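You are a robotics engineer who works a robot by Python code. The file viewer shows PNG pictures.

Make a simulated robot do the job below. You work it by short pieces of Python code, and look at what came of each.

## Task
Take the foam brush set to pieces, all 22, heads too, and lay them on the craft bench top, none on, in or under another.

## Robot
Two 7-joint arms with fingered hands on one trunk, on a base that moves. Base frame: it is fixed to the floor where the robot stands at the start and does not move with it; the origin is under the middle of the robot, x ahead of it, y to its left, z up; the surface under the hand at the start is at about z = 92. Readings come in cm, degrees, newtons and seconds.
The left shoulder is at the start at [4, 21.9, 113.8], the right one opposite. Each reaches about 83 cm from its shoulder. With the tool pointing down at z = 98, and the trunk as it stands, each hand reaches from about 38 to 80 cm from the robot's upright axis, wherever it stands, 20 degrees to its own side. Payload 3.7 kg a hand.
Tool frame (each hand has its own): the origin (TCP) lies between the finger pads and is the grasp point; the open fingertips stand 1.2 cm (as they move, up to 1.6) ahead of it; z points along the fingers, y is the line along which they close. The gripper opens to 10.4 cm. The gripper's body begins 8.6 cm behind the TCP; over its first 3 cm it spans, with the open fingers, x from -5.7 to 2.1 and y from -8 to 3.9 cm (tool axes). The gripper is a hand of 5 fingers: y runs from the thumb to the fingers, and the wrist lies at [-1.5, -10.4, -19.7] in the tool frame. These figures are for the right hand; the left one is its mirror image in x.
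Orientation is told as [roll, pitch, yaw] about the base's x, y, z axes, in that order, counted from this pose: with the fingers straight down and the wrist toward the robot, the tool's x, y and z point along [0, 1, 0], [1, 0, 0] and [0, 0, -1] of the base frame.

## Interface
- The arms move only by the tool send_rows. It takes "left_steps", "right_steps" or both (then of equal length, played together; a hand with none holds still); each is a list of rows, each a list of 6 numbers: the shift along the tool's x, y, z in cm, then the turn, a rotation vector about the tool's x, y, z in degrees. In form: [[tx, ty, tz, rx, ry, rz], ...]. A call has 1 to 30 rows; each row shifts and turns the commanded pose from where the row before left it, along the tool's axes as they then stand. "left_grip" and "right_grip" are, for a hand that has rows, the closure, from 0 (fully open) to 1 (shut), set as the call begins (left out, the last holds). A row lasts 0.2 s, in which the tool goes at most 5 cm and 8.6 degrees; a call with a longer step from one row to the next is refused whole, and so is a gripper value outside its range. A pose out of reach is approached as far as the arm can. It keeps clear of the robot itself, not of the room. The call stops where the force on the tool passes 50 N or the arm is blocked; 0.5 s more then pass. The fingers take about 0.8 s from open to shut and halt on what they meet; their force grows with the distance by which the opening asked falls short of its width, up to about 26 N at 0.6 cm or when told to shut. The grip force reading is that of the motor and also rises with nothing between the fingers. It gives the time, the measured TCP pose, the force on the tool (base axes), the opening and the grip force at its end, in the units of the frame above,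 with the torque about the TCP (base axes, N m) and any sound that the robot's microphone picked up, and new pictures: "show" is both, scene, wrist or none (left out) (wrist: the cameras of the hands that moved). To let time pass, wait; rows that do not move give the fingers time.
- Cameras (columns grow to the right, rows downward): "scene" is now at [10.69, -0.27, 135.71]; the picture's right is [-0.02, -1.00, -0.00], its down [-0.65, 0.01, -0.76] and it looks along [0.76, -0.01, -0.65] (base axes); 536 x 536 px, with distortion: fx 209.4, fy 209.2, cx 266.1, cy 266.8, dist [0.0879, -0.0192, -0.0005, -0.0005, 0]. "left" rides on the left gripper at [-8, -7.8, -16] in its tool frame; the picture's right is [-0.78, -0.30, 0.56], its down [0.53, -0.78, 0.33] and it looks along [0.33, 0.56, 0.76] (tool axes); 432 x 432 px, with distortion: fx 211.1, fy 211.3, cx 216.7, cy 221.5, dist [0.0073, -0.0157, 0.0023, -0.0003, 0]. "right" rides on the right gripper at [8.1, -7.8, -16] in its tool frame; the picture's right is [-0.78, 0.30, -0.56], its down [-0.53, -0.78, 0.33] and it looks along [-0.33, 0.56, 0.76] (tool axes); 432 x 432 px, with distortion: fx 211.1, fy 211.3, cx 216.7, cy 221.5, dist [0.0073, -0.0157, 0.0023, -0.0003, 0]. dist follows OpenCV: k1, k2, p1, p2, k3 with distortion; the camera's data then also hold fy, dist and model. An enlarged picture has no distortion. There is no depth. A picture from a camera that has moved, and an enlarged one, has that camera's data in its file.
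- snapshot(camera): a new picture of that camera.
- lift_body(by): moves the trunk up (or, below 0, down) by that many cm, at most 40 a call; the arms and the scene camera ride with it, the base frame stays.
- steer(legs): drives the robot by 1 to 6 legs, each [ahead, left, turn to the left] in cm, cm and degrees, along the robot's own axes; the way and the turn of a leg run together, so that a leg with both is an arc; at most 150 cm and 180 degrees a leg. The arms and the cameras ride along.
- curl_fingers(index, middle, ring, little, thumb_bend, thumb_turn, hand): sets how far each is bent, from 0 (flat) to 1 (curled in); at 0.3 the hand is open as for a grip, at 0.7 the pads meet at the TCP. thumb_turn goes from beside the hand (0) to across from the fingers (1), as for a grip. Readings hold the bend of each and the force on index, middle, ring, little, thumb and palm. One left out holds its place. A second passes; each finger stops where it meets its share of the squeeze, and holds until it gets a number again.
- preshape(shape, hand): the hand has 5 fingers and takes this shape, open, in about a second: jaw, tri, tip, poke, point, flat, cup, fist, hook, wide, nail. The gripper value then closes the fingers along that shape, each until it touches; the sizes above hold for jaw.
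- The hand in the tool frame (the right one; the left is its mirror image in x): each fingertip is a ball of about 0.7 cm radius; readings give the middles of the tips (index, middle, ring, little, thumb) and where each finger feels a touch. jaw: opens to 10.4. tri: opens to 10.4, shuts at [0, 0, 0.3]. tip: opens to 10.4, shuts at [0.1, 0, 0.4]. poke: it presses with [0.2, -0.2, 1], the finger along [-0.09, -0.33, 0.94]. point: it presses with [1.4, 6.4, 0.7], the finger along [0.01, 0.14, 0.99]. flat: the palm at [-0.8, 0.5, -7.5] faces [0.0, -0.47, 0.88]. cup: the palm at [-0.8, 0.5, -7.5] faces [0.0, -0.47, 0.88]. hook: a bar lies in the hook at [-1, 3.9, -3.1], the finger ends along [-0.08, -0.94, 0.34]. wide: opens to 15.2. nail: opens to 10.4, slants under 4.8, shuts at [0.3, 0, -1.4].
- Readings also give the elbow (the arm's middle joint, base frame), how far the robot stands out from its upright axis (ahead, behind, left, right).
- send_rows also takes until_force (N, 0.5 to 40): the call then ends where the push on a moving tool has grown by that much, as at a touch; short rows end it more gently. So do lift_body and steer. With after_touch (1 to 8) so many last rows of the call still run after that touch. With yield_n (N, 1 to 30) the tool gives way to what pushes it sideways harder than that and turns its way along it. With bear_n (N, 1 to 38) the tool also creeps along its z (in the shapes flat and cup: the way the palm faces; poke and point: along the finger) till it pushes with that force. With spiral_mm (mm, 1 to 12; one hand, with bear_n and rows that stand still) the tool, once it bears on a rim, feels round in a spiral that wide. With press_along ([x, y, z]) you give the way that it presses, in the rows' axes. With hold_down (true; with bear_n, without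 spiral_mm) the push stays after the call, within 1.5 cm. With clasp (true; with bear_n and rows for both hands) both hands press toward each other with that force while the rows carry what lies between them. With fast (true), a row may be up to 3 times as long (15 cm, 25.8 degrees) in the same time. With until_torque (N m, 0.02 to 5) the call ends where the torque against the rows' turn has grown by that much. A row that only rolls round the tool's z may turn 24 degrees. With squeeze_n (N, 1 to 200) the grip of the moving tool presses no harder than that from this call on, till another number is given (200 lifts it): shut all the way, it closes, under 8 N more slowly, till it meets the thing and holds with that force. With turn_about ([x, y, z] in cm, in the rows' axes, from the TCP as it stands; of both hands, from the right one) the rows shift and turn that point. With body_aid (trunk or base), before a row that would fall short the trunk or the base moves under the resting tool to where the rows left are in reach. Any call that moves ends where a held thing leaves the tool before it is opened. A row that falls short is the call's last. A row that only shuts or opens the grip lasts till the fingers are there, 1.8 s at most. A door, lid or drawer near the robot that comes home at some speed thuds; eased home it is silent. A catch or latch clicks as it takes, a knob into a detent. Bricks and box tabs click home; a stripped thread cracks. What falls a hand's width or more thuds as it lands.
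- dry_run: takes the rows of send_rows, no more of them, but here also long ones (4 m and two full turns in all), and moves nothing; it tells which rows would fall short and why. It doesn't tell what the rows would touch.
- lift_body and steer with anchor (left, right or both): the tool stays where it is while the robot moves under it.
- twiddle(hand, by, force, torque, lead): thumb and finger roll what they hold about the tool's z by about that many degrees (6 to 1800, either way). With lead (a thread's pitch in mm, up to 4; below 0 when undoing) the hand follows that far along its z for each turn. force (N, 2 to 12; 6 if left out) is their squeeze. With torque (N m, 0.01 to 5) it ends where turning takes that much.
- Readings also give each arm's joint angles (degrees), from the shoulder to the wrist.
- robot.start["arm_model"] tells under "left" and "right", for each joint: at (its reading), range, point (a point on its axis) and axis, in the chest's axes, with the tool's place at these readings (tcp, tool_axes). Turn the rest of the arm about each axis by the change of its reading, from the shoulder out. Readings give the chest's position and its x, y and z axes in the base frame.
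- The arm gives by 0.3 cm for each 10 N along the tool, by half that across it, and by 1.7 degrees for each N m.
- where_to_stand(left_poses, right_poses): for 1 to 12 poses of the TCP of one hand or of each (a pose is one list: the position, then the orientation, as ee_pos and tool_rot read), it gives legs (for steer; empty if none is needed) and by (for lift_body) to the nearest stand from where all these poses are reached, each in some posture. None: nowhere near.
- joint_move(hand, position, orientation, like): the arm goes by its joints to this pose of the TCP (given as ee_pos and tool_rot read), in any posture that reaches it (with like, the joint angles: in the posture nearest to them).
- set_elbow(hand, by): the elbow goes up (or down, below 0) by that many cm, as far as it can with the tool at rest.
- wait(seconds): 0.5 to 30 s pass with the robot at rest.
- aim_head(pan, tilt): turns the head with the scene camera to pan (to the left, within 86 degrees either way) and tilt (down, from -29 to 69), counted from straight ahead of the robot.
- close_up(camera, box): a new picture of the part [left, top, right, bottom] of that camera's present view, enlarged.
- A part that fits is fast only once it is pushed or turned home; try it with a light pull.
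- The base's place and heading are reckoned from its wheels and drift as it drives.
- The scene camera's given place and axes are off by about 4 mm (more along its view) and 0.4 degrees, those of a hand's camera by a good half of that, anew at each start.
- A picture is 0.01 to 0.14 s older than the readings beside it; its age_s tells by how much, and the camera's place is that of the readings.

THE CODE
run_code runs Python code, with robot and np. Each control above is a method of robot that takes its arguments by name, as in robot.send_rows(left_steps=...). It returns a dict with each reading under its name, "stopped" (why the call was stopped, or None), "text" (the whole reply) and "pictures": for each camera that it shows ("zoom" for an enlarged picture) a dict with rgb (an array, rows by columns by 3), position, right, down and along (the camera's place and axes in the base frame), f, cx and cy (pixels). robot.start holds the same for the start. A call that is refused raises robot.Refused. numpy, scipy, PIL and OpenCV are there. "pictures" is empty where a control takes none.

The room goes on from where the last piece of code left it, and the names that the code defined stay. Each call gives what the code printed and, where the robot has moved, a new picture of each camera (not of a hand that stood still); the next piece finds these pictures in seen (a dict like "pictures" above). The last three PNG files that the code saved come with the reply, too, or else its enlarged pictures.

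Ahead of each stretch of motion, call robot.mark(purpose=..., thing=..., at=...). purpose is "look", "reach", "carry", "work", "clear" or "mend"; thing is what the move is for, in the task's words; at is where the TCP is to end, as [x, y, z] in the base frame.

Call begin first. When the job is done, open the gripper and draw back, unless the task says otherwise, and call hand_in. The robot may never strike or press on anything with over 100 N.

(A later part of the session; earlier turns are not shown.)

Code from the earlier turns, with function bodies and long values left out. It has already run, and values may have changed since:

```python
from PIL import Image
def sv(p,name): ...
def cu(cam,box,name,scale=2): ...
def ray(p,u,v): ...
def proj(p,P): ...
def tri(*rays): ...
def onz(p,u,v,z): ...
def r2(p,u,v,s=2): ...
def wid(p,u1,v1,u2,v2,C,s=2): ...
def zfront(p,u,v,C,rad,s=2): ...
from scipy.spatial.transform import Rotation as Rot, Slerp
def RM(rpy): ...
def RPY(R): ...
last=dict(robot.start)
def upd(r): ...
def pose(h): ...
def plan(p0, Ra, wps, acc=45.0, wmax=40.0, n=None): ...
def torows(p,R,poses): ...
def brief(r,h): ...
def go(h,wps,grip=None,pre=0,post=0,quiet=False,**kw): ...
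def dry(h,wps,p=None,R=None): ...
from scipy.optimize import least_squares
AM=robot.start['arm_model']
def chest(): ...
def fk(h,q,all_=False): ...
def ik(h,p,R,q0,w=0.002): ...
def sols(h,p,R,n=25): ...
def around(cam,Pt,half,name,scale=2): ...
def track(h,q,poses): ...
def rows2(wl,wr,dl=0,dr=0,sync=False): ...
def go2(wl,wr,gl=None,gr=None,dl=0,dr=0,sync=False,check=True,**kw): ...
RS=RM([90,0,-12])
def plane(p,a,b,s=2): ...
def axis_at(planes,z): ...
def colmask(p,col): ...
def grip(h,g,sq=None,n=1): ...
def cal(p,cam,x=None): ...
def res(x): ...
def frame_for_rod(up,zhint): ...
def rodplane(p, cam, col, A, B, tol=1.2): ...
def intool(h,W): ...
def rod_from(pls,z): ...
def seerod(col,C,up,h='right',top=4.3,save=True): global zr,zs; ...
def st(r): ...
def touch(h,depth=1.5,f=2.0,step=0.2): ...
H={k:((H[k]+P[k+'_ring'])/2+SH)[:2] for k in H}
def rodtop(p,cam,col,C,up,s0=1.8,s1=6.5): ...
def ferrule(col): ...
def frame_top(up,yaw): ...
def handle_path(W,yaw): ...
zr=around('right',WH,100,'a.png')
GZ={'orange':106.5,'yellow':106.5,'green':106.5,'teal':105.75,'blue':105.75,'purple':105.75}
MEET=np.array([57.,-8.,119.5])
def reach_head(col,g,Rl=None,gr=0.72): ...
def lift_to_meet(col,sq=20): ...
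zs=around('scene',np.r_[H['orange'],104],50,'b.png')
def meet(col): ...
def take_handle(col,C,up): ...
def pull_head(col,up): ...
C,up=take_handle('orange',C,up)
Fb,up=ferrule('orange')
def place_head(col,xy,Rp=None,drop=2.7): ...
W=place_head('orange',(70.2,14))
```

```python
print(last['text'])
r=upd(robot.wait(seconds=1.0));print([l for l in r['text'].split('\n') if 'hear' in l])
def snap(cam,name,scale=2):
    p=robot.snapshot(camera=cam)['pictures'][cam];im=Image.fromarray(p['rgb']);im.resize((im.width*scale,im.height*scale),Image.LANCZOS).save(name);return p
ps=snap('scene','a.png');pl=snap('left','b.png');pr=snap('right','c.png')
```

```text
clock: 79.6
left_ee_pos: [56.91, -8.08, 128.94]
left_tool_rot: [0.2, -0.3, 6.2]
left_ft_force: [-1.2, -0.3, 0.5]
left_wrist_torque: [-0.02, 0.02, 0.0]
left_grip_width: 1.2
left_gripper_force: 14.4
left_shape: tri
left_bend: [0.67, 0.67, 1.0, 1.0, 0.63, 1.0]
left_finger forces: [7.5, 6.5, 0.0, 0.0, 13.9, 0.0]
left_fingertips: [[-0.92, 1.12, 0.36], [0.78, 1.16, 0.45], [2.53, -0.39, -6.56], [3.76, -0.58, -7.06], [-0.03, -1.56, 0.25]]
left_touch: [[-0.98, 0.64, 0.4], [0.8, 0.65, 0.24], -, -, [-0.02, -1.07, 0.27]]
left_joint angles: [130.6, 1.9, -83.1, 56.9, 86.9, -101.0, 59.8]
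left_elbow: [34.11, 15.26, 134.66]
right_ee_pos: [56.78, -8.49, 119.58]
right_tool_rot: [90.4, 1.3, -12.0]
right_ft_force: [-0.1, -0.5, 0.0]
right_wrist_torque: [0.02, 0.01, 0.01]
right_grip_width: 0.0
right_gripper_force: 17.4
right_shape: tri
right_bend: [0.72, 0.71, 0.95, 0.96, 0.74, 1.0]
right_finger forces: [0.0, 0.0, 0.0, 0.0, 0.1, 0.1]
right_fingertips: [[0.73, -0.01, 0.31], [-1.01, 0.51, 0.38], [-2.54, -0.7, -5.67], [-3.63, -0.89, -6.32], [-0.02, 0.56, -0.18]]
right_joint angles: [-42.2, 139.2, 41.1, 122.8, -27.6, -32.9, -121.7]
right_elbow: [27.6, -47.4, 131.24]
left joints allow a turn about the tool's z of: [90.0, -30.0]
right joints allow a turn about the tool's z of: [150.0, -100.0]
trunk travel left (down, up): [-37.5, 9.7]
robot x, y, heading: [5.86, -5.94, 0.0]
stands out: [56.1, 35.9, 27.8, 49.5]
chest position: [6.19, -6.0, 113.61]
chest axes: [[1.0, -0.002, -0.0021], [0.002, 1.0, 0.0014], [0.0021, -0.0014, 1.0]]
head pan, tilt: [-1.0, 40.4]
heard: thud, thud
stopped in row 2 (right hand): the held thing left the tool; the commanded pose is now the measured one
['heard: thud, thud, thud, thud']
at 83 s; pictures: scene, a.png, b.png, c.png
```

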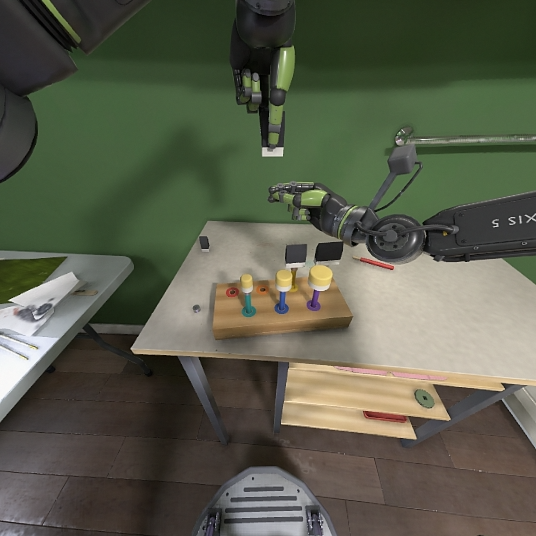

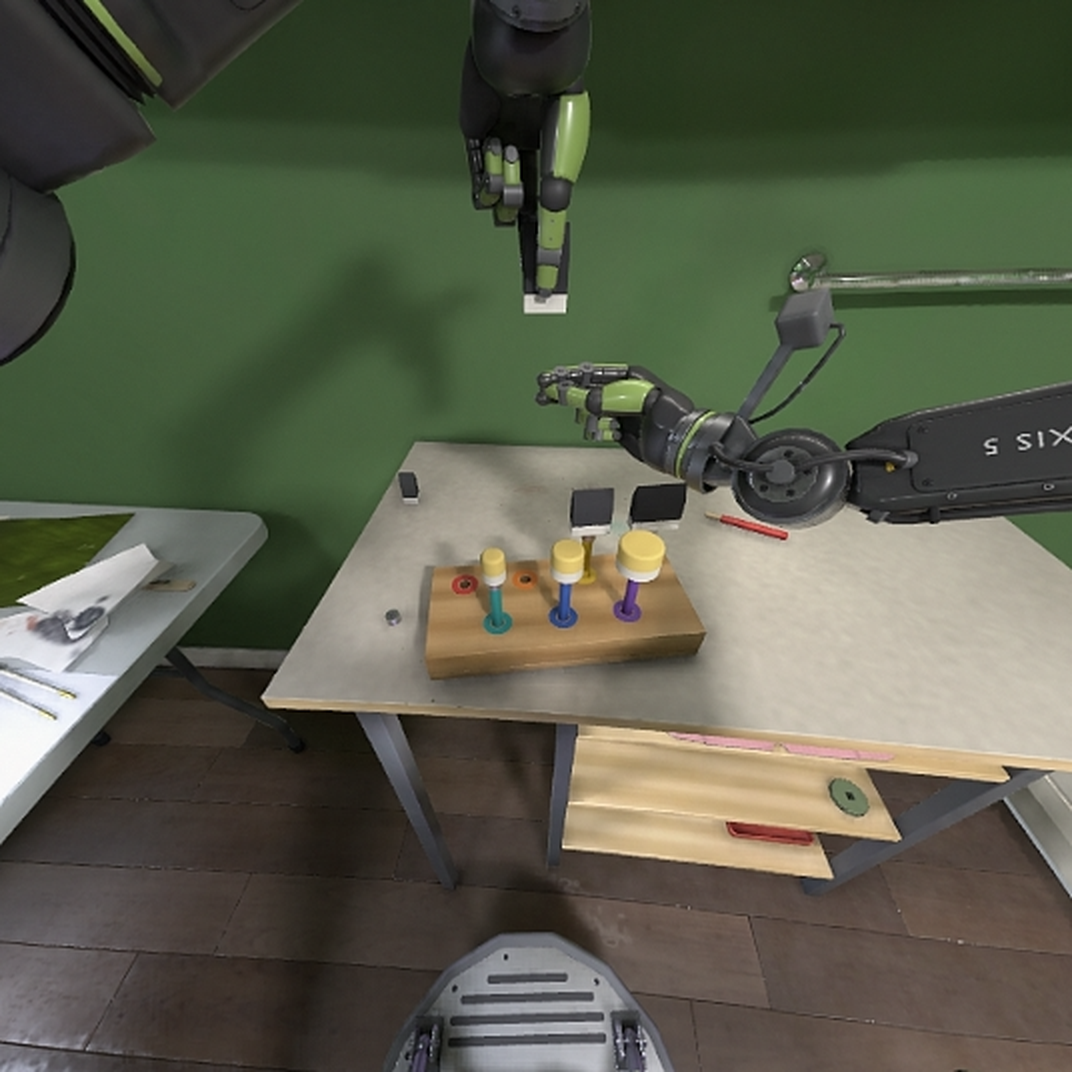

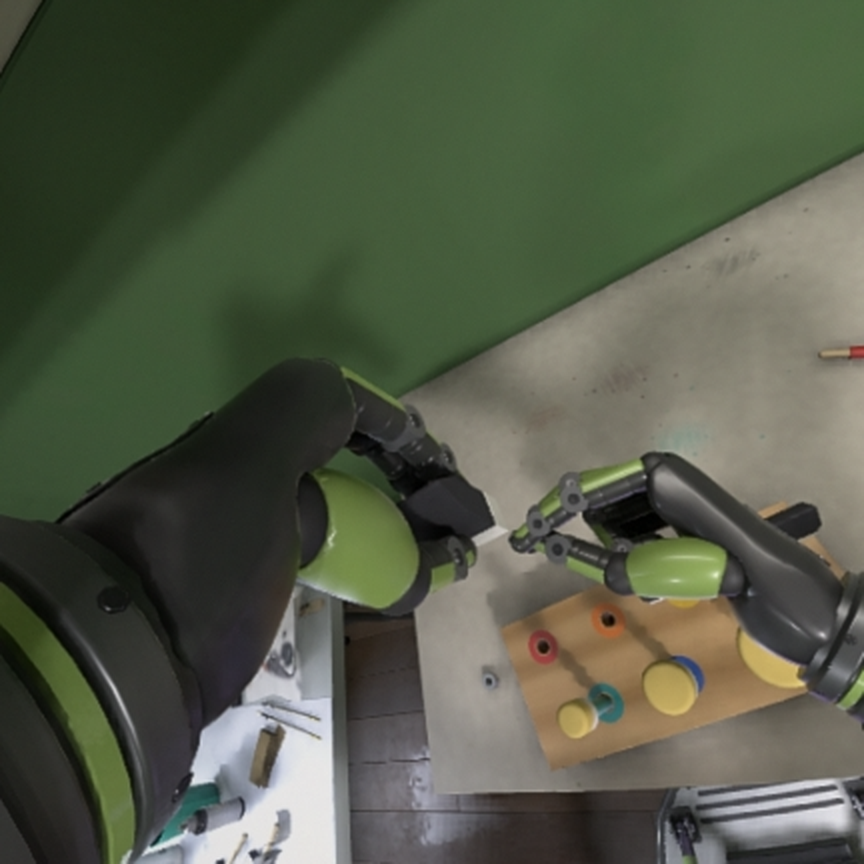

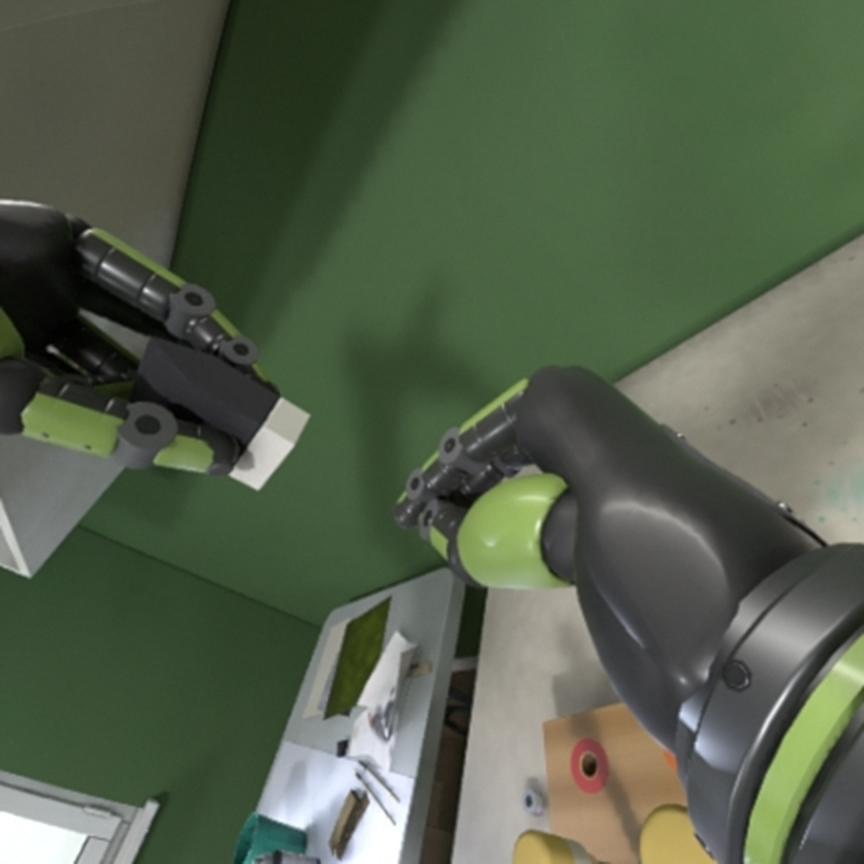

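```python
col='orange';Rp=RM([0,0,0]);W=np.array([70.2,14,94.7])
robot.mark(purpose='carry',thing='head of the orange brush',at=W.tolist())
p,R=pose('left')
wl=[(np.r_[p[:2]+np.array([0.3,1])*9,p[2]-2],None,20,4),(W+[0,0,13],Rp,24,6),(W+[0,0,4],Rp,16,1),(W+[0,0,0.6],Rp,9,0)]
r=go('left',wl)
r=touch('left',1.6)
r=grip('left',0.66)
ps=snap('scene','a.png');pl=snap('left','b.png')
```

```text
left t 86.7 stop None pos [70.18, 14.1, 95.14] rot [0.1, 0.2, 0.1] F [-0.6, -0.4, -0.4] w 1.32 gf 10.0 ff [5.5, 4.3, 0.1, 0.0, 9.9, 0.0]
left t 88.5 stop stopped in row 6 (left hand): the force on the tool changed by as much as was asked; the commanded pose now lies on the row's line, as far along as the tool got pos [70.24, 14.08, 94.41] rot [0.1, 0.2, 0.2] F [0.6, -0.7, 1.4] w 1.24 gf 10.0 ff [5.6, 4.4, 0.1, 0.1, 9.9, 0.0]
left t 90.0 stop None pos [70.23, 14.09, 94.38] rot [0.1, 0.2, 0.2] F [-0.2, -0.3, 0.1] w 3.65 gf 0.0 ff [0.1, 0.0, 0.0, 0.1, 0.0, 0.0]
at 90 s; pictures: scene, left, a.png, b.png
```

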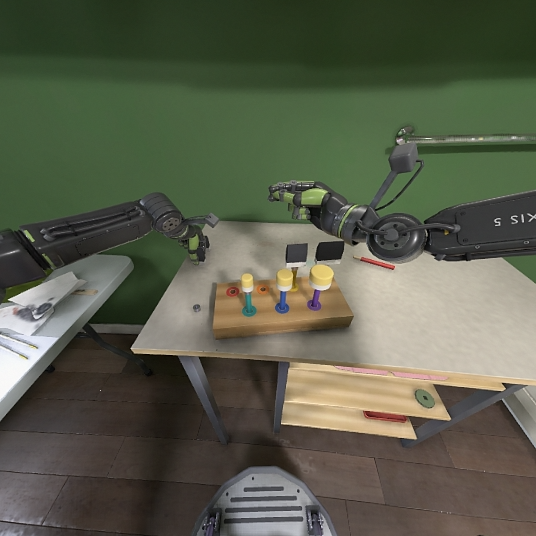

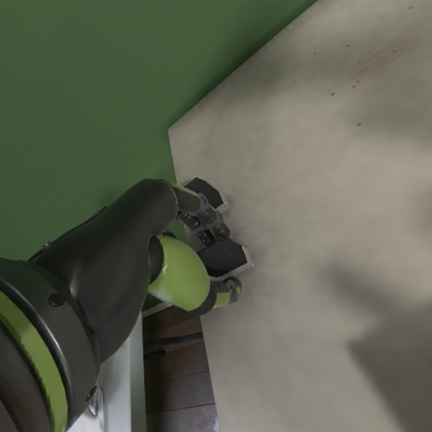

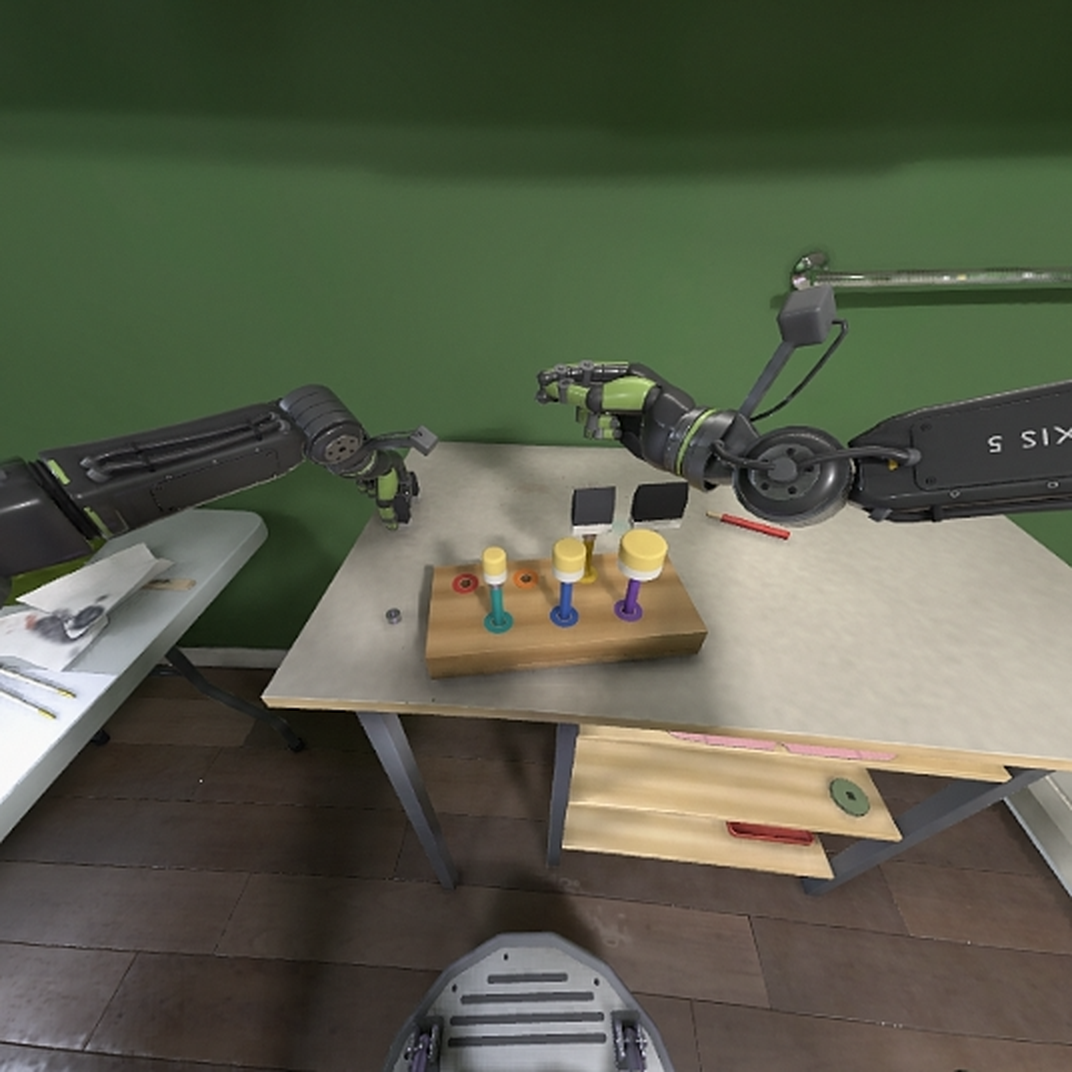

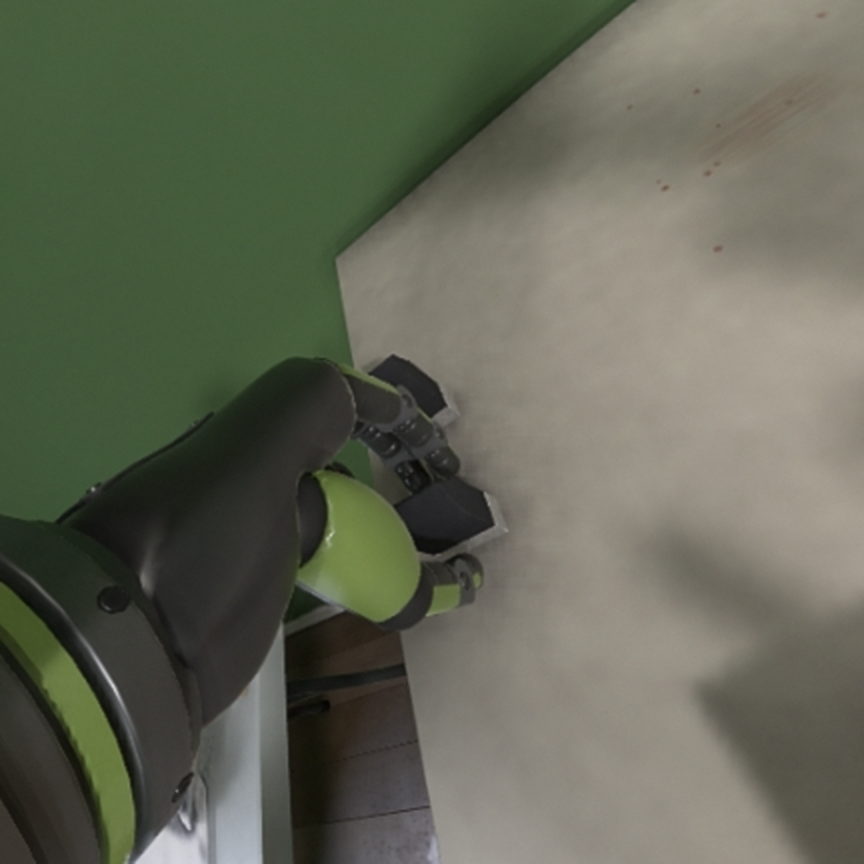

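```python
z1=cu('scene',[60,350,150,440],'a.png');z2=cu('scene',[0,240,150,390],'b.png');z3=cu('scene',[0,330,206,536],'c.png')
```

```text
at 90 s; pictures: a.png, b.png, c.png
```

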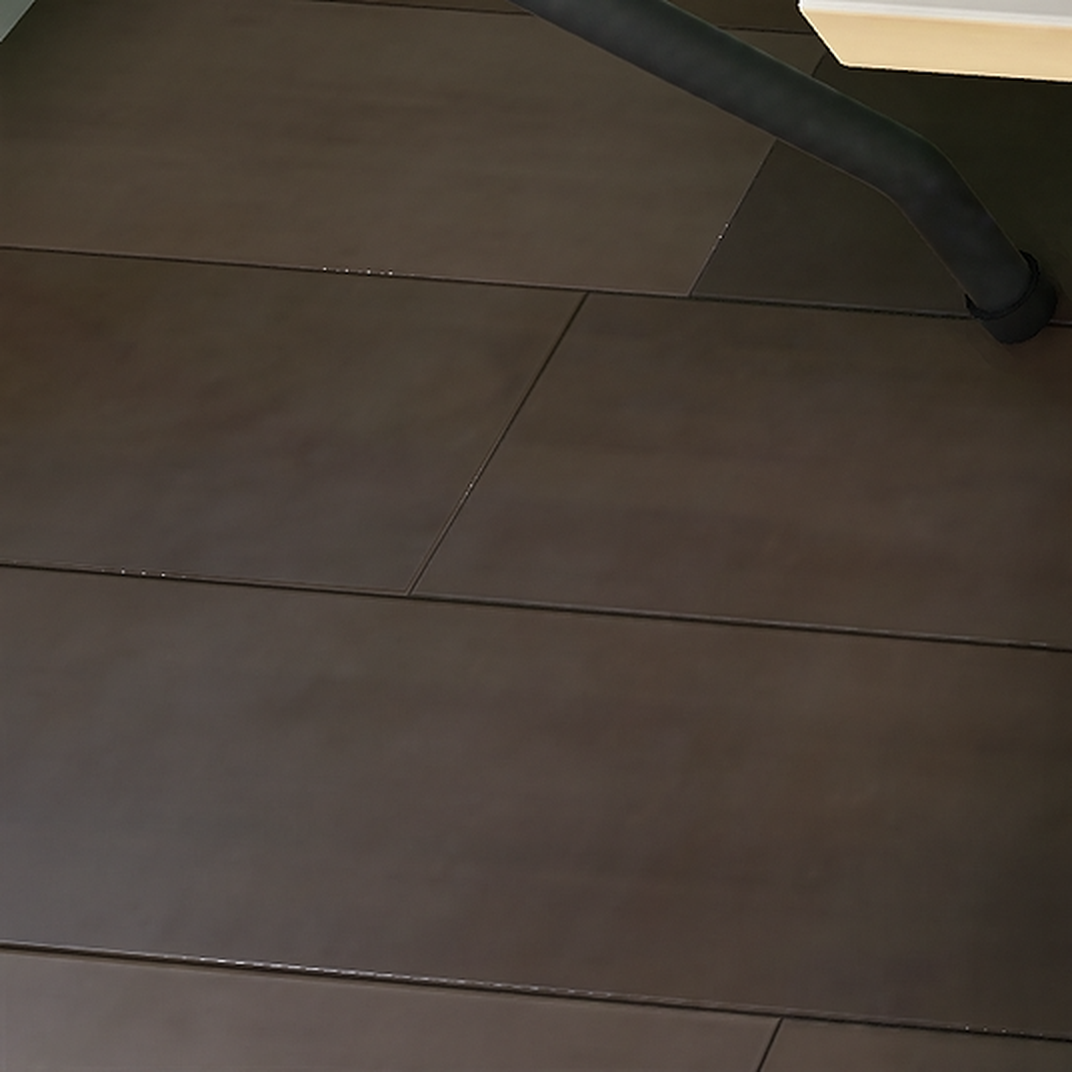

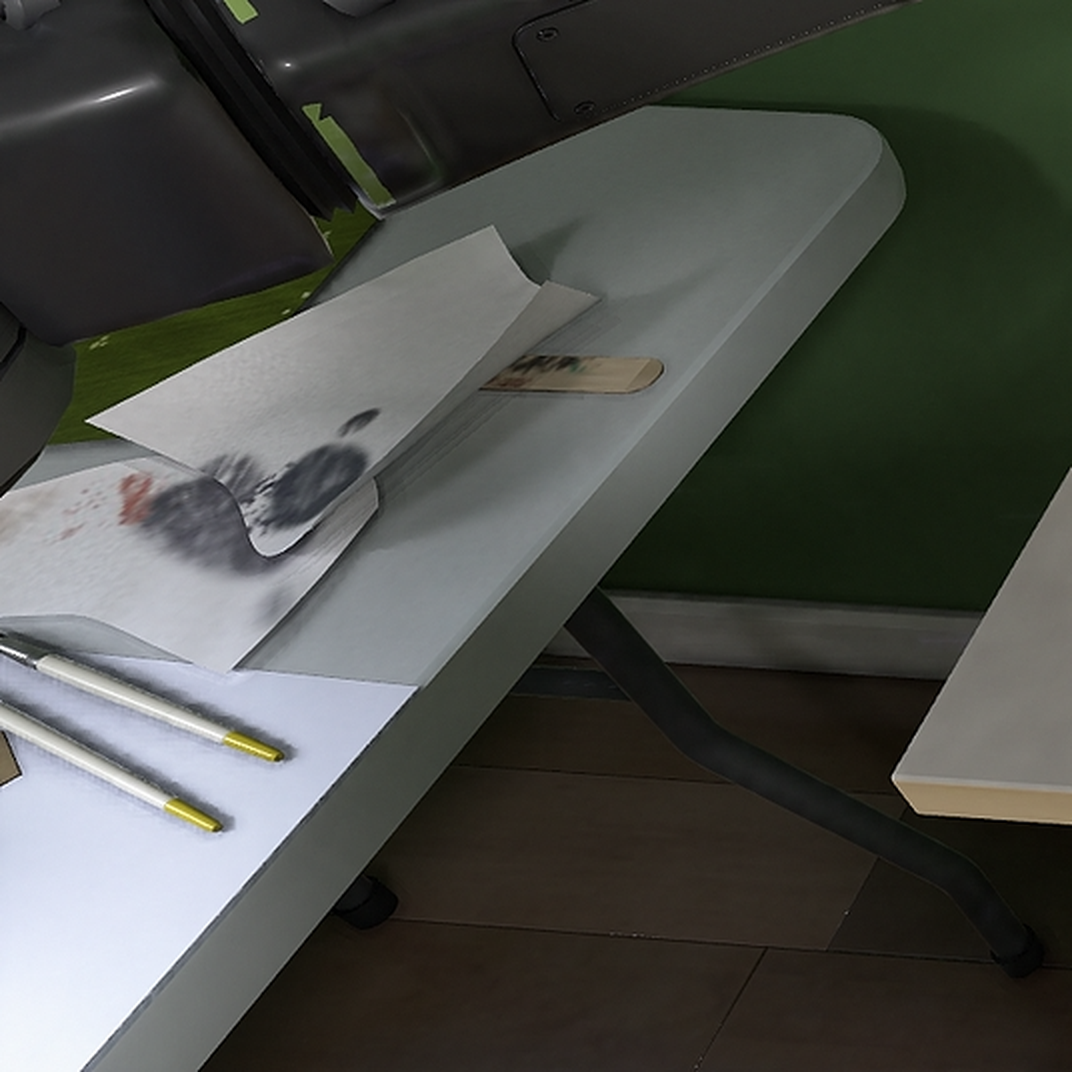

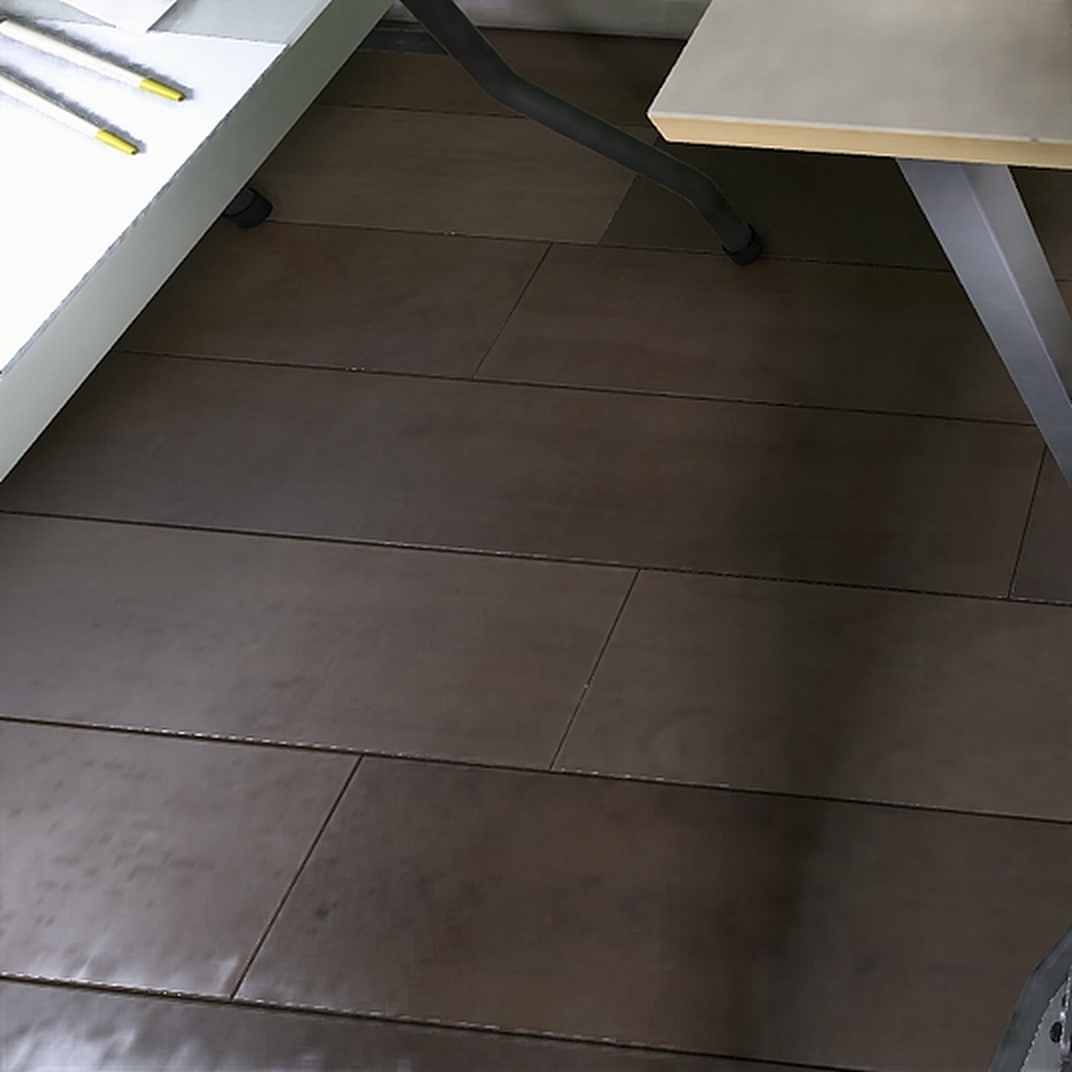

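```python
for col,roll,yaw in(('green',84,6),('yellow',79,22),('purple',79,0),('blue',79,0),('teal',79,0)):
    Rr=RM([roll,0,yaw]);T=np.r_[H[col],100.7]-0.22*Rr[:,2]
    h=Rr[:,2]*[1,1,0]
    print(col)
    wr=[(np.array([57,-34,118]),RM([84,0,0]),22,5),(np.array([T[0],-35,103]),Rr,20,4),(T-h*2.6,Rr,10,0),(T,Rr,10,0),(T+[0,0,5],Rr,10,1),(np.array([57,-32,111]),RM([55,0,-10]),22,5),(np.array([62,-41,102]),RM([-8,0,-25]),22,3),(np.array([62,-41,93.2]),RM([-10,0,-25]),22,0)]
    dry('right',wr)
    q,e=ik('right',T,Rr,last['right_joint angles']);print(np.round(q),e,np.round(fk('right',q,True)[2][3]))
```

```text
green
18 2 right hand would fall short: row 14, 15, 16, 17, 18 (row 14: joint 2, 5 at its end (1 is at the shoulder); short by 1.1 cm and 6.0 degrees; another posture of the arm reaches the last pose; with body_aid the robot looks for a place from which the rows are in reach)
right fingertips at the last pose, as now bent (base frame): [[62.5, -40.4, 92.7], [62.0, -42.3, 93.0], [61.1, -42.1, 100.1], [60.6, -43.1, 100.8], [62.7, -41.4, 93.4]]
[-56. 143.   4. 102. -98. -62. -74.] 0.0026801207570228687 [ 32. -47. 126.]
yellow
20 2 right hand would fall short: row 4, 5, 6, 7, 8, 9, 10, 11, 12, 13 (row 4: joint 1, 7 at its end (1 is at the shoulder); short by 3.2 cm and 3.0 degrees; another posture of the arm reaches the last pose; with body_aid the robot looks for a place from which the rows are in reach)
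right fingertips at the last pose, as now bent (base frame): [[62.5, -40.4, 92.7], [62.0, -42.3, 93.0], [61.1, -42.1, 100.1], [60.6, -43.1, 100.8], [62.7, -41.4, 93.4]]
[ -61.  147.   19.   95. -115.  -56.  -64.] 0.0038845829299722196 [ 35. -44. 125.]
purple
18 2 right hand would fall short: row 4, 5, 6, 7, 8, 9, 10, 11 (row 4: joint 1, 7 at its end (1 is at the shoulder); short by 3.8 cm and 2.0 degrees; another posture of the arm reaches the last pose; with body_aid the robot looks for a place from which the rows are in reach)
right fingertips at the last pose, as now bent (base frame): [[62.5, -40.4, 92.7], [62.0, -42.3, 93.0], [61.0, -42.1, 100.1], [60.6, -43.1, 100.8], [62.7, -41.4, 93.4]]
[ -47.  128.    9.  126.  -87.  -41. -100.] 0.0025852031563464934 [ 26. -53. 126.]
blue
21 2 right hand would fall short: row 4, 5, 6, 7, 8, 9, 10, 11, 12 (row 4: joint 1, 7 at its end (1 is at the shoulder); short by 2.6 cm and 1.0 degrees; another posture of the arm reaches the last pose; with body_aid the robot looks for a place from which the rows are in reach)
right fingertips at the last pose, as now bent (base frame): [[62.5, -40.4, 92.7], [62.0, -42.3, 92.9], [61.1, -42.1, 100.1], [60.6, -43.1, 100.8], [62.7, -41.4, 93.4]]
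[ -61.  130.   30.  131.  -62.  -37. -126.] 0.0012835072174130484 [ 29. -51. 122.]
teal
24 2 right hand would fall short: row 5, 6, 7, 8, 9, 10, 11, 12, 13, 14 (row 5: joint 1, 7 at its end (1 is at the shoulder); short by 7.1 cm and 2.0 degrees; another posture of the arm reaches the last pose; with body_aid the robot looks for a place from which the rows are in reach)
right fingertips at the last pose, as now bent (base frame): [[62.5, -40.4, 92.8], [62.0, -42.2, 93.0], [61.1, -42.1, 100.2], [60.6, -43.1, 100.9], [62.7, -41.4, 93.4]]
[ -66.  147.   36.  131.  -43.  -49. -135.] 0.000843283453757742 [ 36. -44. 123.]
at 90 s; pictures: scene
```

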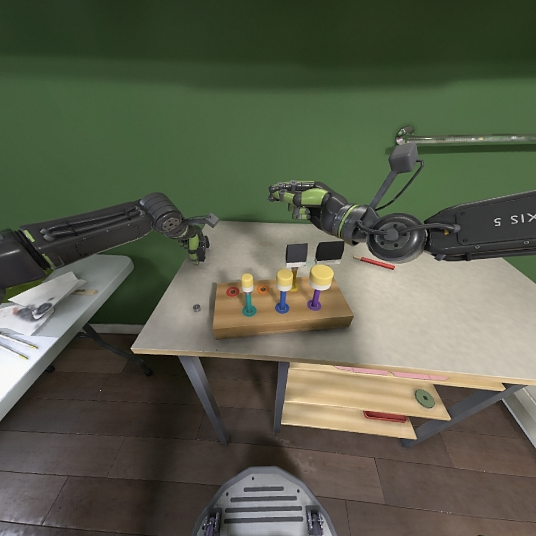

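```python
qn=np.array(last['right_joint angles'])
for col,roll,yaw in(('green',84,6),('yellow',79,22),('purple',79,0),('blue',79,0),('teal',79,0)):
    Rr=RM([roll,0,yaw]);T=np.r_[H[col],100.7]
    for like in([70,55,-60,105,-110,45,-70],[100,55,-95,105,-90,45,-100]):
        q,e=ik('right',T,Rr,like);print(col,np.round(q),round(e,2),np.round(fk('right',q,True)[2][3]))
for like in([70,55,-60,90,-110,60,-120],[100,55,-95,90,-90,45,-120]):
    q,e=ik('right',np.array([62,-41,93.2]),RM([-10,0,-25]),like);print('lay',np.round(q),round(e,2),np.round(fk('right',q,True)[2][3]))
for tgt,rpy in(([57,-36,120],[84,0,6]),([57,-30,122],[84,0,6])):
  for like in([80,55,-70,105,-120,45,-70],[110,55,-100,105,-90,-45,-80]):
    q,e=ik('right',np.array(tgt),RM(rpy),like);print(tgt,np.round(q),round(e,2))
    for t in np.linspace(0,1,9):
        p,R,pts=fk('right',qn+(q-qn)*t,True);print('   ',np.round(p),np.round(RPY(R)),'elb',np.round(pts[3]),'wr',np.round(pts[5]))
```

```text
green [  20.   42.  -10.  102.  -71.   49. -150.] 0.0 [ 20. -49.  92.]
green [  29.   58.  -32.  102.  -47.   34. -164.] 0.0 [ 20. -54.  99.]
yellow [  36.   38.  -26.   95.  -68.   57. -154.] 0.0 [ 26. -47.  94.]
yellow [  49.   50.  -50.   95.  -46.   43. -166.] 0.0 [ 27. -51. 100.]
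purple [  16.   67.  -27.  126.  -79.   16. -131.] 0.01 [ 15. -57. 101.]
purple [  31.   74.  -46.  126.  -62.    8. -145.] 0.01 [ 16. -58. 105.]
blue [  34.   60.  -50.  131. -139.   18.  -74.] 0.0 [ 21. -54. 100.]
blue [ 100.   61. -126.  131.  -52.  -23. -144.] 0.01 [ 27. -55. 115.]
teal [  34.   42.  -51.  131. -154.   33.  -68.] 0.0 [ 25. -48.  94.]
teal [  34.   42.  -51.  131. -154.   33.  -68.] 0.0 [ 25. -48.  94.]
lay [  77.   54.  -74.   96. -134.   88. -120.] 0.0 [ 30. -52. 110.]
lay [ 104.   53. -111.   96. -121.   75. -109.] 0.0 [ 30. -52. 118.]
[57, -36, 120] [  49.   54.   -6.   82.  -60.   73. -140.] 0.0
    [ 57.  -8. 120.] [ 90.   1. -12.] elb [ 28. -47. 131.] wr [ 42. -25. 118.]
    [ 59. -17. 125.] [ 88.  -5. -17.] elb [ 22. -52. 131.] wr [ 43. -33. 124.]
    [ 59. -26. 129.] [ 86.  -9. -22.] elb [ 17. -55. 128.] wr [ 42. -41. 127.]
    [ 58. -35. 131.] [ 86.  -9. -26.] elb [ 13. -58. 123.] wr [ 40. -48. 129.]
    [ 57. -41. 130.] [ 87.  -8. -27.] elb [ 12. -59. 118.] wr [ 39. -54. 128.]
    [ 56. -44. 127.] [ 88.  -5. -24.] elb [ 12. -59. 112.] wr [ 38. -58. 126.]
    [ 56. -45. 124.] [ 88.  -3. -17.] elb [ 15. -59. 108.] wr [ 40. -60. 123.]
    [ 57. -41. 121.] [87. -1. -7.] elb [ 20. -56. 104.] wr [ 44. -60. 121.]
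    [ 57. -36. 120.] [84.  0.  6.] elb [ 25. -53. 103.] wr [ 49. -57. 121.]
[57, -36, 120] [ 141.   68. -147.   82. -164.  -55.   -7.] 0.03
    [ 57.  -8. 120.] [ 90.   1. -12.] elb [ 28. -47. 131.] wr [ 42. -25. 118.]
    [ 60. -25. 129.] [ 98. -12. -28.] elb [ 19. -52. 133.] wr [ 42. -37. 123.]
    [ 56. -39. 135.] [109. -18. -40.] elb [ 11. -55. 130.] wr [ 39. -48. 125.]
    [ 52. -50. 135.] [119. -18. -46.] elb [  7. -57. 124.] wr [ 36. -57. 122.]
    [ 50. -53. 132.] [126. -16. -42.] elb [  6. -59. 118.] wr [ 36. -60. 116.]
    [ 52. -51. 127.] [126. -15. -31.] elb [ 10. -59. 114.] wr [ 39. -60. 112.]
    [ 55. -44. 124.] [119. -15. -14.] elb [ 14. -59. 114.] wr [ 44. -58. 111.]
    [ 56. -37. 122.] [104. -10.   1.] elb [ 18. -58. 117.] wr [ 47. -56. 114.]
    [ 57. -36. 120.] [84. -0.  6.] elb [ 19. -57. 123.] wr [ 49. -57. 121.]
[57, -30, 122] [  53.   54.  -14.   90.  -62.   64. -132.] 0.0
    [ 57.  -8. 120.] [ 90.   1. -12.] elb [ 28. -47. 131.] wr [ 42. -25. 118.]
    [ 59. -17. 125.] [ 88.  -4. -18.] elb [ 22. -52. 131.] wr [ 43. -33. 123.]
    [ 59. -26. 128.] [ 88.  -7. -22.] elb [ 17. -55. 128.] wr [ 42. -40. 126.]
    [ 58. -33. 130.] [ 88.  -8. -26.] elb [ 13. -58. 124.] wr [ 40. -47. 127.]
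    [ 56. -39. 129.] [ 89.  -6. -26.] elb [ 12. -59. 118.] wr [ 39. -52. 127.]
    [ 56. -41. 127.] [ 90.  -4. -23.] elb [ 12. -59. 112.] wr [ 39. -55. 125.]
    [ 56. -40. 124.] [ 90.  -2. -16.] elb [ 16. -58. 108.] wr [ 41. -56. 123.]
    [ 57. -36. 123.] [89. -0. -6.] elb [ 20. -56. 105.] wr [ 44. -55. 122.]
    [ 57. -30. 122.] [84.  0.  6.] elb [ 26. -53. 104.] wr [ 49. -51. 123.]
[57, -30, 122] [ 144.   65. -147.   90. -161.  -45.   -6.] 0.0
    [ 57.  -8. 120.] [ 90.   1. -12.] elb [ 28. -47. 131.] wr [ 42. -25. 118.]
    [ 59. -24. 129.] [ 97. -10. -27.] elb [ 18. -52. 133.] wr [ 42. -37. 123.]
    [ 56. -38. 134.] [108. -15. -38.] elb [ 11. -55. 130.] wr [ 39. -48. 124.]
    [ 52. -47. 134.] [118. -14. -42.] elb [  7. -58. 124.] wr [ 36. -55. 121.]
    [ 52. -50. 131.] [125. -12. -37.] elb [  7. -59. 118.] wr [ 36. -58. 116.]
    [ 53. -46. 127.] [126. -11. -25.] elb [ 11. -60. 114.] wr [ 40. -56. 113.]
    [ 55. -39. 126.] [119. -10. -10.] elb [ 16. -59. 114.] wr [ 44. -53. 113.]
    [ 56. -31. 124.] [104.  -7.   3.] elb [ 19. -58. 118.] wr [ 48. -51. 116.]
    [ 57. -30. 122.] [84. -0.  6.] elb [ 20. -56. 125.] wr [ 49. -51. 123.]
at 90 s; pictures: none, as the robot has not moved
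```

```python
def ik_el(h,p,R,q0,ze):
    rg=np.array(AM[h]['range']);q0=np.array(q0,float)
    def f(q):
        a,A,pts=fk(h,q,True);return np.r_[a-p,Rot.from_matrix(A@R.T).as_rotvec(degrees=True)*.3,0.2*(pts[3][2]-ze)]
    s=least_squares(f,q0);q=(s.x+180)%360-180
    if q[5]>0:q[4]+=180;q[5]*=-1;q[6]+=180
    return (q+180)%360-180,np.linalg.norm(s.fun[:6])
keys=[(c,np.r_[H[c],100.7],RM([ro,0,ya])) for c,ro,ya in(('green',84,6),('yellow',79,22),('purple',79,0),('blue',79,0),('teal',79,0),('teal',79,-15))]+[('lay',np.array([62,-41,93.2]),RM([-10,0,-25])),('lay2',np.array([46,-41,93.2]),RM([-10,0,-25])),('mid',np.array([57,-36,112]),RM([45,0,-10]))]
for k,T,Rr in keys:
    print(k)
    for ze in(100,108,116,124):
        q,e=ik_el('right',T,Rr,[80,55,-75,105,80,-45,60],ze);print('   ',ze,np.round(q),round(e,2))
```

```text
green
    100 [ 32.  60. -37. 102. 139. -32.  12.] 0.0
    108 [  64.   69.  -80.  102. -177.  -26.  -23.] 0.0
    116 [ 104.   64. -132.  102. -135.  -33.  -56.] 0.0
    124 [ 122.   46. -166.  102. -106.  -53.  -72.] 0.0
yellow
    100 [ 48.  50. -50.  95. 133. -43.  14.] 0.0
    108 [ 73.  56. -86.  95. 167. -35. -10.] 0.0
    116 [ 100.   52. -124.   95. -153.  -37.  -40.] 0.0
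    124 [ 117.   36. -157.   95. -118.  -52.  -62.] 0.0
purple
    100 [ 13.  64. -23. 126.  98. -19.  50.] 0.0
    108 [ 47.  77. -65. 126. 161.  -4.  -6.] 0.0
    116 [ 111.   73. -137.  126. -100.  -17.  -98.] 0.0
    124 [ 131.   56. -167.  126.  -89.  -37. -101.] 0.0
blue
    100 [ 34.  60. -49. 131.  41. -18. 106.] 0.0
    108 [ 68.  66. -89. 131. -18. -13. 173.] 0.0
    116 [ 102.   60. -129.  131.  -54.  -24. -142.] 0.0
    124 [ 121.   45. -155.  131.  -63.  -42. -122.] 0.0
teal
    100 [ 51.  49. -70. 131.   8. -29. 139.] 0.0
    108 [ 76.  51. -99. 131. -17. -30. 175.] 0.0
    116 [  99.   44. -125.  131.  -35.  -38. -156.] 0.0
    124 [ 115.   31. -146.  131.  -44.  -51. -134.] 0.0
teal
    100 [ 55.  44. -81. 138. -12. -55. 157.] 0.0
    108 [  78.   43. -105.  138.  -18.  -60.  178.] 0.0
    116 [  98.   36. -126.  138.  -22.  -66. -163.] 0.0
    124 [ 114.   22. -143.  138.  -23.  -74. -143.] 0.0
lay
    100 [  53.   41.  -35.   96.   26. -101.   42.] 0.0
    108 [ 72.  53. -66.  96.  43. -91.  58.] 0.0
    116 [  98.   54. -102.   96.   56.  -78.   69.] 0.0
    124 [ 120.   46. -136.   96.   68.  -62.   78.] 0.0
lay2
    100 [  30.   59.  -20.  133.   37. -111.   57.] 0.0
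    108 [  53.   73.  -50.  133.   46. -100.   70.] 0.0
    116 [-72. 105.  68. 133.  53. -88.  81.] 0.0
    124 [-38. 116.  28. 133.  57. -74.  91.] 0.0
mid
    100 [ 49.  43.   5. 102.  71. -97.  47.] 0.0
    108 [ 56.  68. -23. 102.  91. -71.  51.] 0.0
    116 [107.  79. -88. 102. 107. -52.  48.] 0.0
    124 [ 159.   70. -153.  102.  128.  -37.   37.] 0.0
at 90 s; pictures: none, as the robot has not moved
```

```python
def dryposes(h,poses,p=None,R=None):
    if p is None:p,R=pose(h)
    t=robot.dry_run(**{h+'_steps':torows(p,R,[(np.array(a,float),b) for a,b in poses])})['text']
    l=t.split('\n')[0]
    return 'OK' if l.startswith('every row') else l[22:130]
def cyc(col,roll,yaw,dz,W=(62,-41)):
    Rr=RM([roll,0,yaw]);T=np.r_[H[col],100.7]-0.22*Rr[:,2];h=Rr[:,2]*[1,1,0];Z=np.array([0,0,dz])
    Rp=RM([roll-90,0,-25])
    return [(np.array([57,-34,118])+Z,RM([84,0,yaw/2])),(np.array([T[0],min(T[1]-6,-28),103])+Z,Rr),(T-h*2.6+Z,Rr),(T+Z,Rr),(T+[0,0,5]+Z,Rr),(np.array([57,-32,108])+Z,RM([50,0,-12])),(np.array([W[0],W[1],102])+Z,Rp),(np.array([W[0],W[1],93.2])+Z,Rp),(np.array([W[0],W[1],102])+Z,Rp),(np.array([55,-35,105])+Z,RM([50,0,-12])),(T-h*2.6+Z,Rr)]
for dz in(0,6,12,18):
    for col,yaws in(('green',(6,-10)),('yellow',(20,6)),('purple',(0,-15,15)),('blue',(0,-15,15)),('teal',(0,-15,15))):
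        for yaw in yaws: print(dz,col,yaw,dryposes('right',cyc(col,79,yaw,dz)))
```

```text
0 green 6 short: row 7, 8, 9, 10 (row 7: joint 2, 5 at its end (1 is at the shoulder); short by 8.6 cm and 46.0 degree
0 green -10 short: row 11 (row 11: joint 1, 7 at its end (1 is at the shoulder); short by 3.6 cm and 9.0 degrees; anothe
0 yellow 20 short: row 7, 8, 9, 10 (row 7: joint 2, 5 at its end (1 is at the shoulder); short by 8.6 cm and 46.0 degree
0 yellow 6 short: row 7, 8, 9, 10 (row 7: joint 2, 5 at its end (1 is at the shoulder); short by 8.6 cm and 46.0 degree
0 purple 0 short: row 2, 3, 4, 5, 11 (row 2: joint 1, 7 at its end (1 is at the shoulder); short by 16.1 cm and 5.0 deg
0 purple -15 short: row 11 (row 11: joint 1, 5 at its end (1 is at the shoulder); short by 4.5 cm and 8.0 degrees; anothe
0 purple 15 short: row 7, 8, 9, 10 (row 7: joint 2, 5 at its end (1 is at the shoulder); short by 8.6 cm and 46.0 degree
0 blue 0 short: row 2, 3, 4, 5 (row 2: joint 1, 7 at its end (1 is at the shoulder); short by 16.4 cm and 5.0 degrees
0 blue -15 short: row 11 (row 11: joint 1, 5 at its end (1 is at the shoulder); short by 9.4 cm and 12.0 degrees; anoth
0 blue 15 short: row 7, 8, 9, 10 (row 7: joint 2, 5 at its end (1 is at the shoulder); short by 8.6 cm and 46.0 degree
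0 teal 0 short: row 2, 3, 4 (row 2: joint 1, 7 at its end (1 is at the shoulder); short by 15.6 cm and 5.0 degrees; a
0 teal -15 short: row 3, 4, 11 (row 3: joint 1, 2, 4 at its end (1 is at the shoulder); short by 0.7 cm and 0.0 degrees
0 teal 15 short: row 7, 8, 9, 10 (row 7: joint 2, 5 at its end (1 is at the shoulder); short by 8.6 cm and 46.0 degree
6 green 6 short: row 2, 3, 4, 5, 11 (row 2: joint 1, 7 at its end (1 is at the shoulder); short by 8.3 cm and 2.0 degr
6 green -10 short: row 3, 4, 11 (row 3: joint 1, 7 at its end (1 is at the shoulder); short by 4.5 cm and 1.0 degrees; a
6 yellow 20 short: row 2, 3, 4, 5, 11 (row 2: joint 1, 7 at its end (1 is at the shoulder); short by 12.3 cm and 9.0 deg
6 yellow 6 short: row 2, 3, 4, 5, 11 (row 2: joint 1, 7 at its end (1 is at the shoulder); short by 8.2 cm and 2.0 degr
6 purple 0 OK
6 purple -15 OK
6 purple 15 short: row 2, 3, 4, 5, 11 (row 2: joint 1, 7 at its end (1 is at the shoulder); short by 10.4 cm and 6.0 deg
6 blue 0 OK
6 blue -15 short: row 3, 5, 11 (row 3: joint 4 at its end (1 is at the shoulder); short by 2.5 cm and 0.0 degrees; the 
6 blue 15 short: row 2, 3, 4, 5, 11 (row 2: joint 1, 7 at its end (1 is at the shoulder); short by 10.4 cm and 6.0 deg
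6 teal 0 short: row 3 (row 3: joint 1, 7 at its end (1 is at the shoulder); short by 12.4 cm and 1.0 degrees; another
6 teal -15 short: row 3, 4, 5, 11 (row 3: joint 4 at its end (1 is at the shoulder); short by 12.5 cm and 0.0 degrees; 
6 teal 15 short: row 2, 3, 4, 5, 11 (row 2: joint 1, 7 at its end (1 is at the shoulder); short by 9.6 cm and 4.0 degr
12 green 6 short: row 3, 4, 11 (row 3: joint 1, 7 at its end (1 is at the shoulder); short by 3.4 cm and 1.0 degrees; a
12 green -10 OK
12 yellow 20 short: row 2, 3, 4, 5, 11 (row 2: joint 1, 7 at its end (1 is at the shoulder); short by 5.3 cm and 4.0 degr
12 yellow 6 short: row 3, 4, 11 (row 3: joint 1, 7 at its end (1 is at the shoulder); short by 3.0 cm and 1.0 degrees; a
12 purple 0 OK
12 purple -15 OK
12 purple 15 short: row 3, 4, 11 (row 3: joint 1, 7 at its end (1 is at the shoulder); short by 5.0 cm and 1.0 degrees; a
12 blue 0 OK
12 blue -15 short: row 3, 4, 11 (row 3: joint 4, 5 at its end (1 is at the shoulder); short by 3.8 cm and 0.0 degrees; t
12 blue 15 short: row 3, 4, 11 (row 3: joint 1, 7 at its end (1 is at the shoulder); short by 3.8 cm and 1.0 degrees; a
12 teal 0 short: row 11 (row 11: joint 1, 5 at its end (1 is at the shoulder); short by 1.8 cm and 2.0 degrees; anothe
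12 teal -15 short: row 3, 4, 5, 11 (row 3: joint 4 at its end (1 is at the shoulder); short by 13.1 cm and 0.0 degrees; 
12 teal 15 short: row 3, 4, 11 (row 3: joint 1, 7 at its end (1 is at the shoulder); short by 3.4 cm and 1.0 degrees; a
18 green 6 OK
18 green -10 OK
18 yellow 20 OK
18 yellow 6 OK
18 purple 0 OK
18 purple -15 OK
18 purple 15 OK
18 blue 0 OK
18 blue -15 OK
18 blue 15 OK
18 teal 0 OK
18 teal -15 OK
18 teal 15 OK
at 90 s; pictures: scene
```

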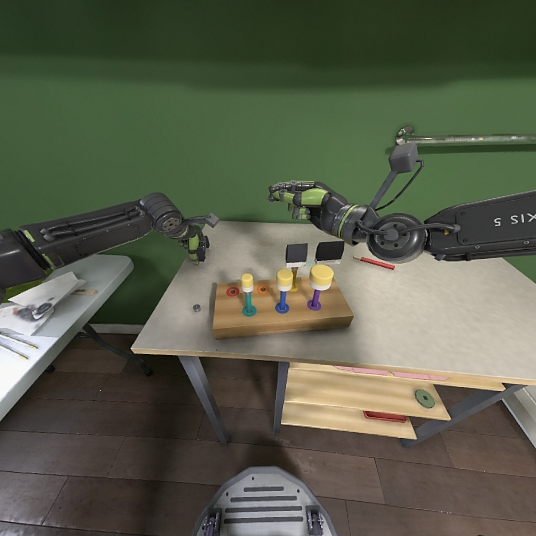

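```python
def shifted(ps,S): return [(np.array(a,float)+S,b) for a,b in ps]
def cycL(col,yaw,xy,fy=-20,top=113.5):
    T=np.r_[H[col],GZ[col]];Rl=RM([0,0,yaw]);Rp=RM([0,0,0]);Rf=RM([0,0,fy])
    return [(np.r_[T[:2],top]+[0,3,0],Rl),(np.r_[T[:2],top-2],Rl),(T,Rl),(T+[0,0,3],Rl),(np.r_[T[:2],top]+[0,1,0],Rl),(np.r_[xy,top-3],Rp),(np.r_[xy,94.5],Rp),(np.r_[xy,top],Rp),(np.r_[T[:2],top-2],Rf),(np.r_[T[:2],103.8],Rf),(np.r_[T[:2],top-2],Rf),(np.r_[46,12,top-2],Rp),(np.r_[46,12,93.1],Rp)]
pL,RL=pose('left');pR,RR=pose('right')
for dx,dy,dz in((0,0,18),(0,5,18),(0,5,16),(0,8,18),(2,6,18),(0,6,20)):
    S=np.array([dx,dy,dz]);print('shift',S)
    for col,yr,yl,xy,top in(('green',6,6,(63.5,14.3),113.5),('yellow',20,6,(56.8,14.5),112),('purple',0,-20,(74,4),111),('blue',0,-20,(67,4),111),('teal',5,-20,(62,3.5),110)):
        a=dryposes('right',cyc(col,79,yr,0)[:1]+shifted(cyc(col,79,yr,0)[1:],S))
        b=dryposes('left',[(pL+[0,0,10],RL)]+shifted(cycL(col,yl,xy,top=top),S))
        print('  ',col,'R',a[:70],'| L',b[:90])
```

```text
shift [ 0  0 18]
   green R OK | L hort: row 2, 3, 4, 5, 6, 7, 10, 12 (row 2: the arm would meet the robot's body; short by 2
   yellow R short: row 7, 8, 9, 10 (row 7: joint 2, 5 at its end (1 is at the shou | L OK
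   purple R OK | L hort: row 7, 9, 10 (row 7: the arm is stretched; short by 4.2 cm and 2.0 degrees; another 
   blue R OK | L OK
   teal R OK | L OK
shift [ 0  5 18]
   green R OK | L hort: row 6 (row 6: the arm would meet the robot's body; short by 0.4 cm and 0.0 degrees; 
   yellow R short: row 6, 7, 8, 9, 10 (row 6: joint 2, 5 at its end (1 is at the s | L OK
   purple R OK | L hort: row 7, 9, 10 (row 7: the arm is stretched; short by 2.7 cm and 2.0 degrees; another 
   blue R OK | L OK
   teal R OK | L OK
shift [ 0  5 16]
   green R OK | L OK
   yellow R short: row 6, 7, 8, 9, 10 (row 6: joint 2, 5 at its end (1 is at the s | L OK
   purple R OK | L hort: row 7, 9 (row 7: the arm is stretched; short by 0.8 cm and 0.0 degrees; another post
   blue R OK | L OK
   teal R OK | L OK
shift [ 0  8 18]
   green R OK | L OK
   yellow R short: row 6, 7, 8, 9, 10 (row 6: joint 2, 5 at its end (1 is at the s | L OK
   purple R OK | L hort: row 7, 9 (row 7: the arm is stretched; short by 2.2 cm and 1.0 degrees; another post
   blue R OK | L OK
   teal R OK | L OK
shift [ 2  6 18]
   green R OK | L hort: row 6 (row 6: the arm would meet the robot's body; short by 1.1 cm and 0.0 degrees; 
   yellow R short: row 6, 7, 8, 9, 10 (row 6: joint 2, 5 at its end (1 is at the s | L OK
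   purple R OK | L hort: row 7, 8, 9, 10 (row 7: the arm is stretched; short by 5.7 cm and 4.0 degrees; anoth
   blue R OK | L OK
   teal R OK | L OK
shift [ 0  6 20]
   green R OK | L hort: row 6 (row 6: the arm would meet the robot's body; short by 1.6 cm and 0.0 degrees; 
   yellow R short: row 6, 7, 8, 9, 10 (row 6: joint 2, 5 at its end (1 is at the s | L OK
   purple R OK | L hort: row 7, 8, 9, 10 (row 7: joint 4 at its end (1 is at the shoulder); short by 4.5 cm a
   blue R OK | L OK
   teal R OK | L OK
at 90 s; pictures: scene
```

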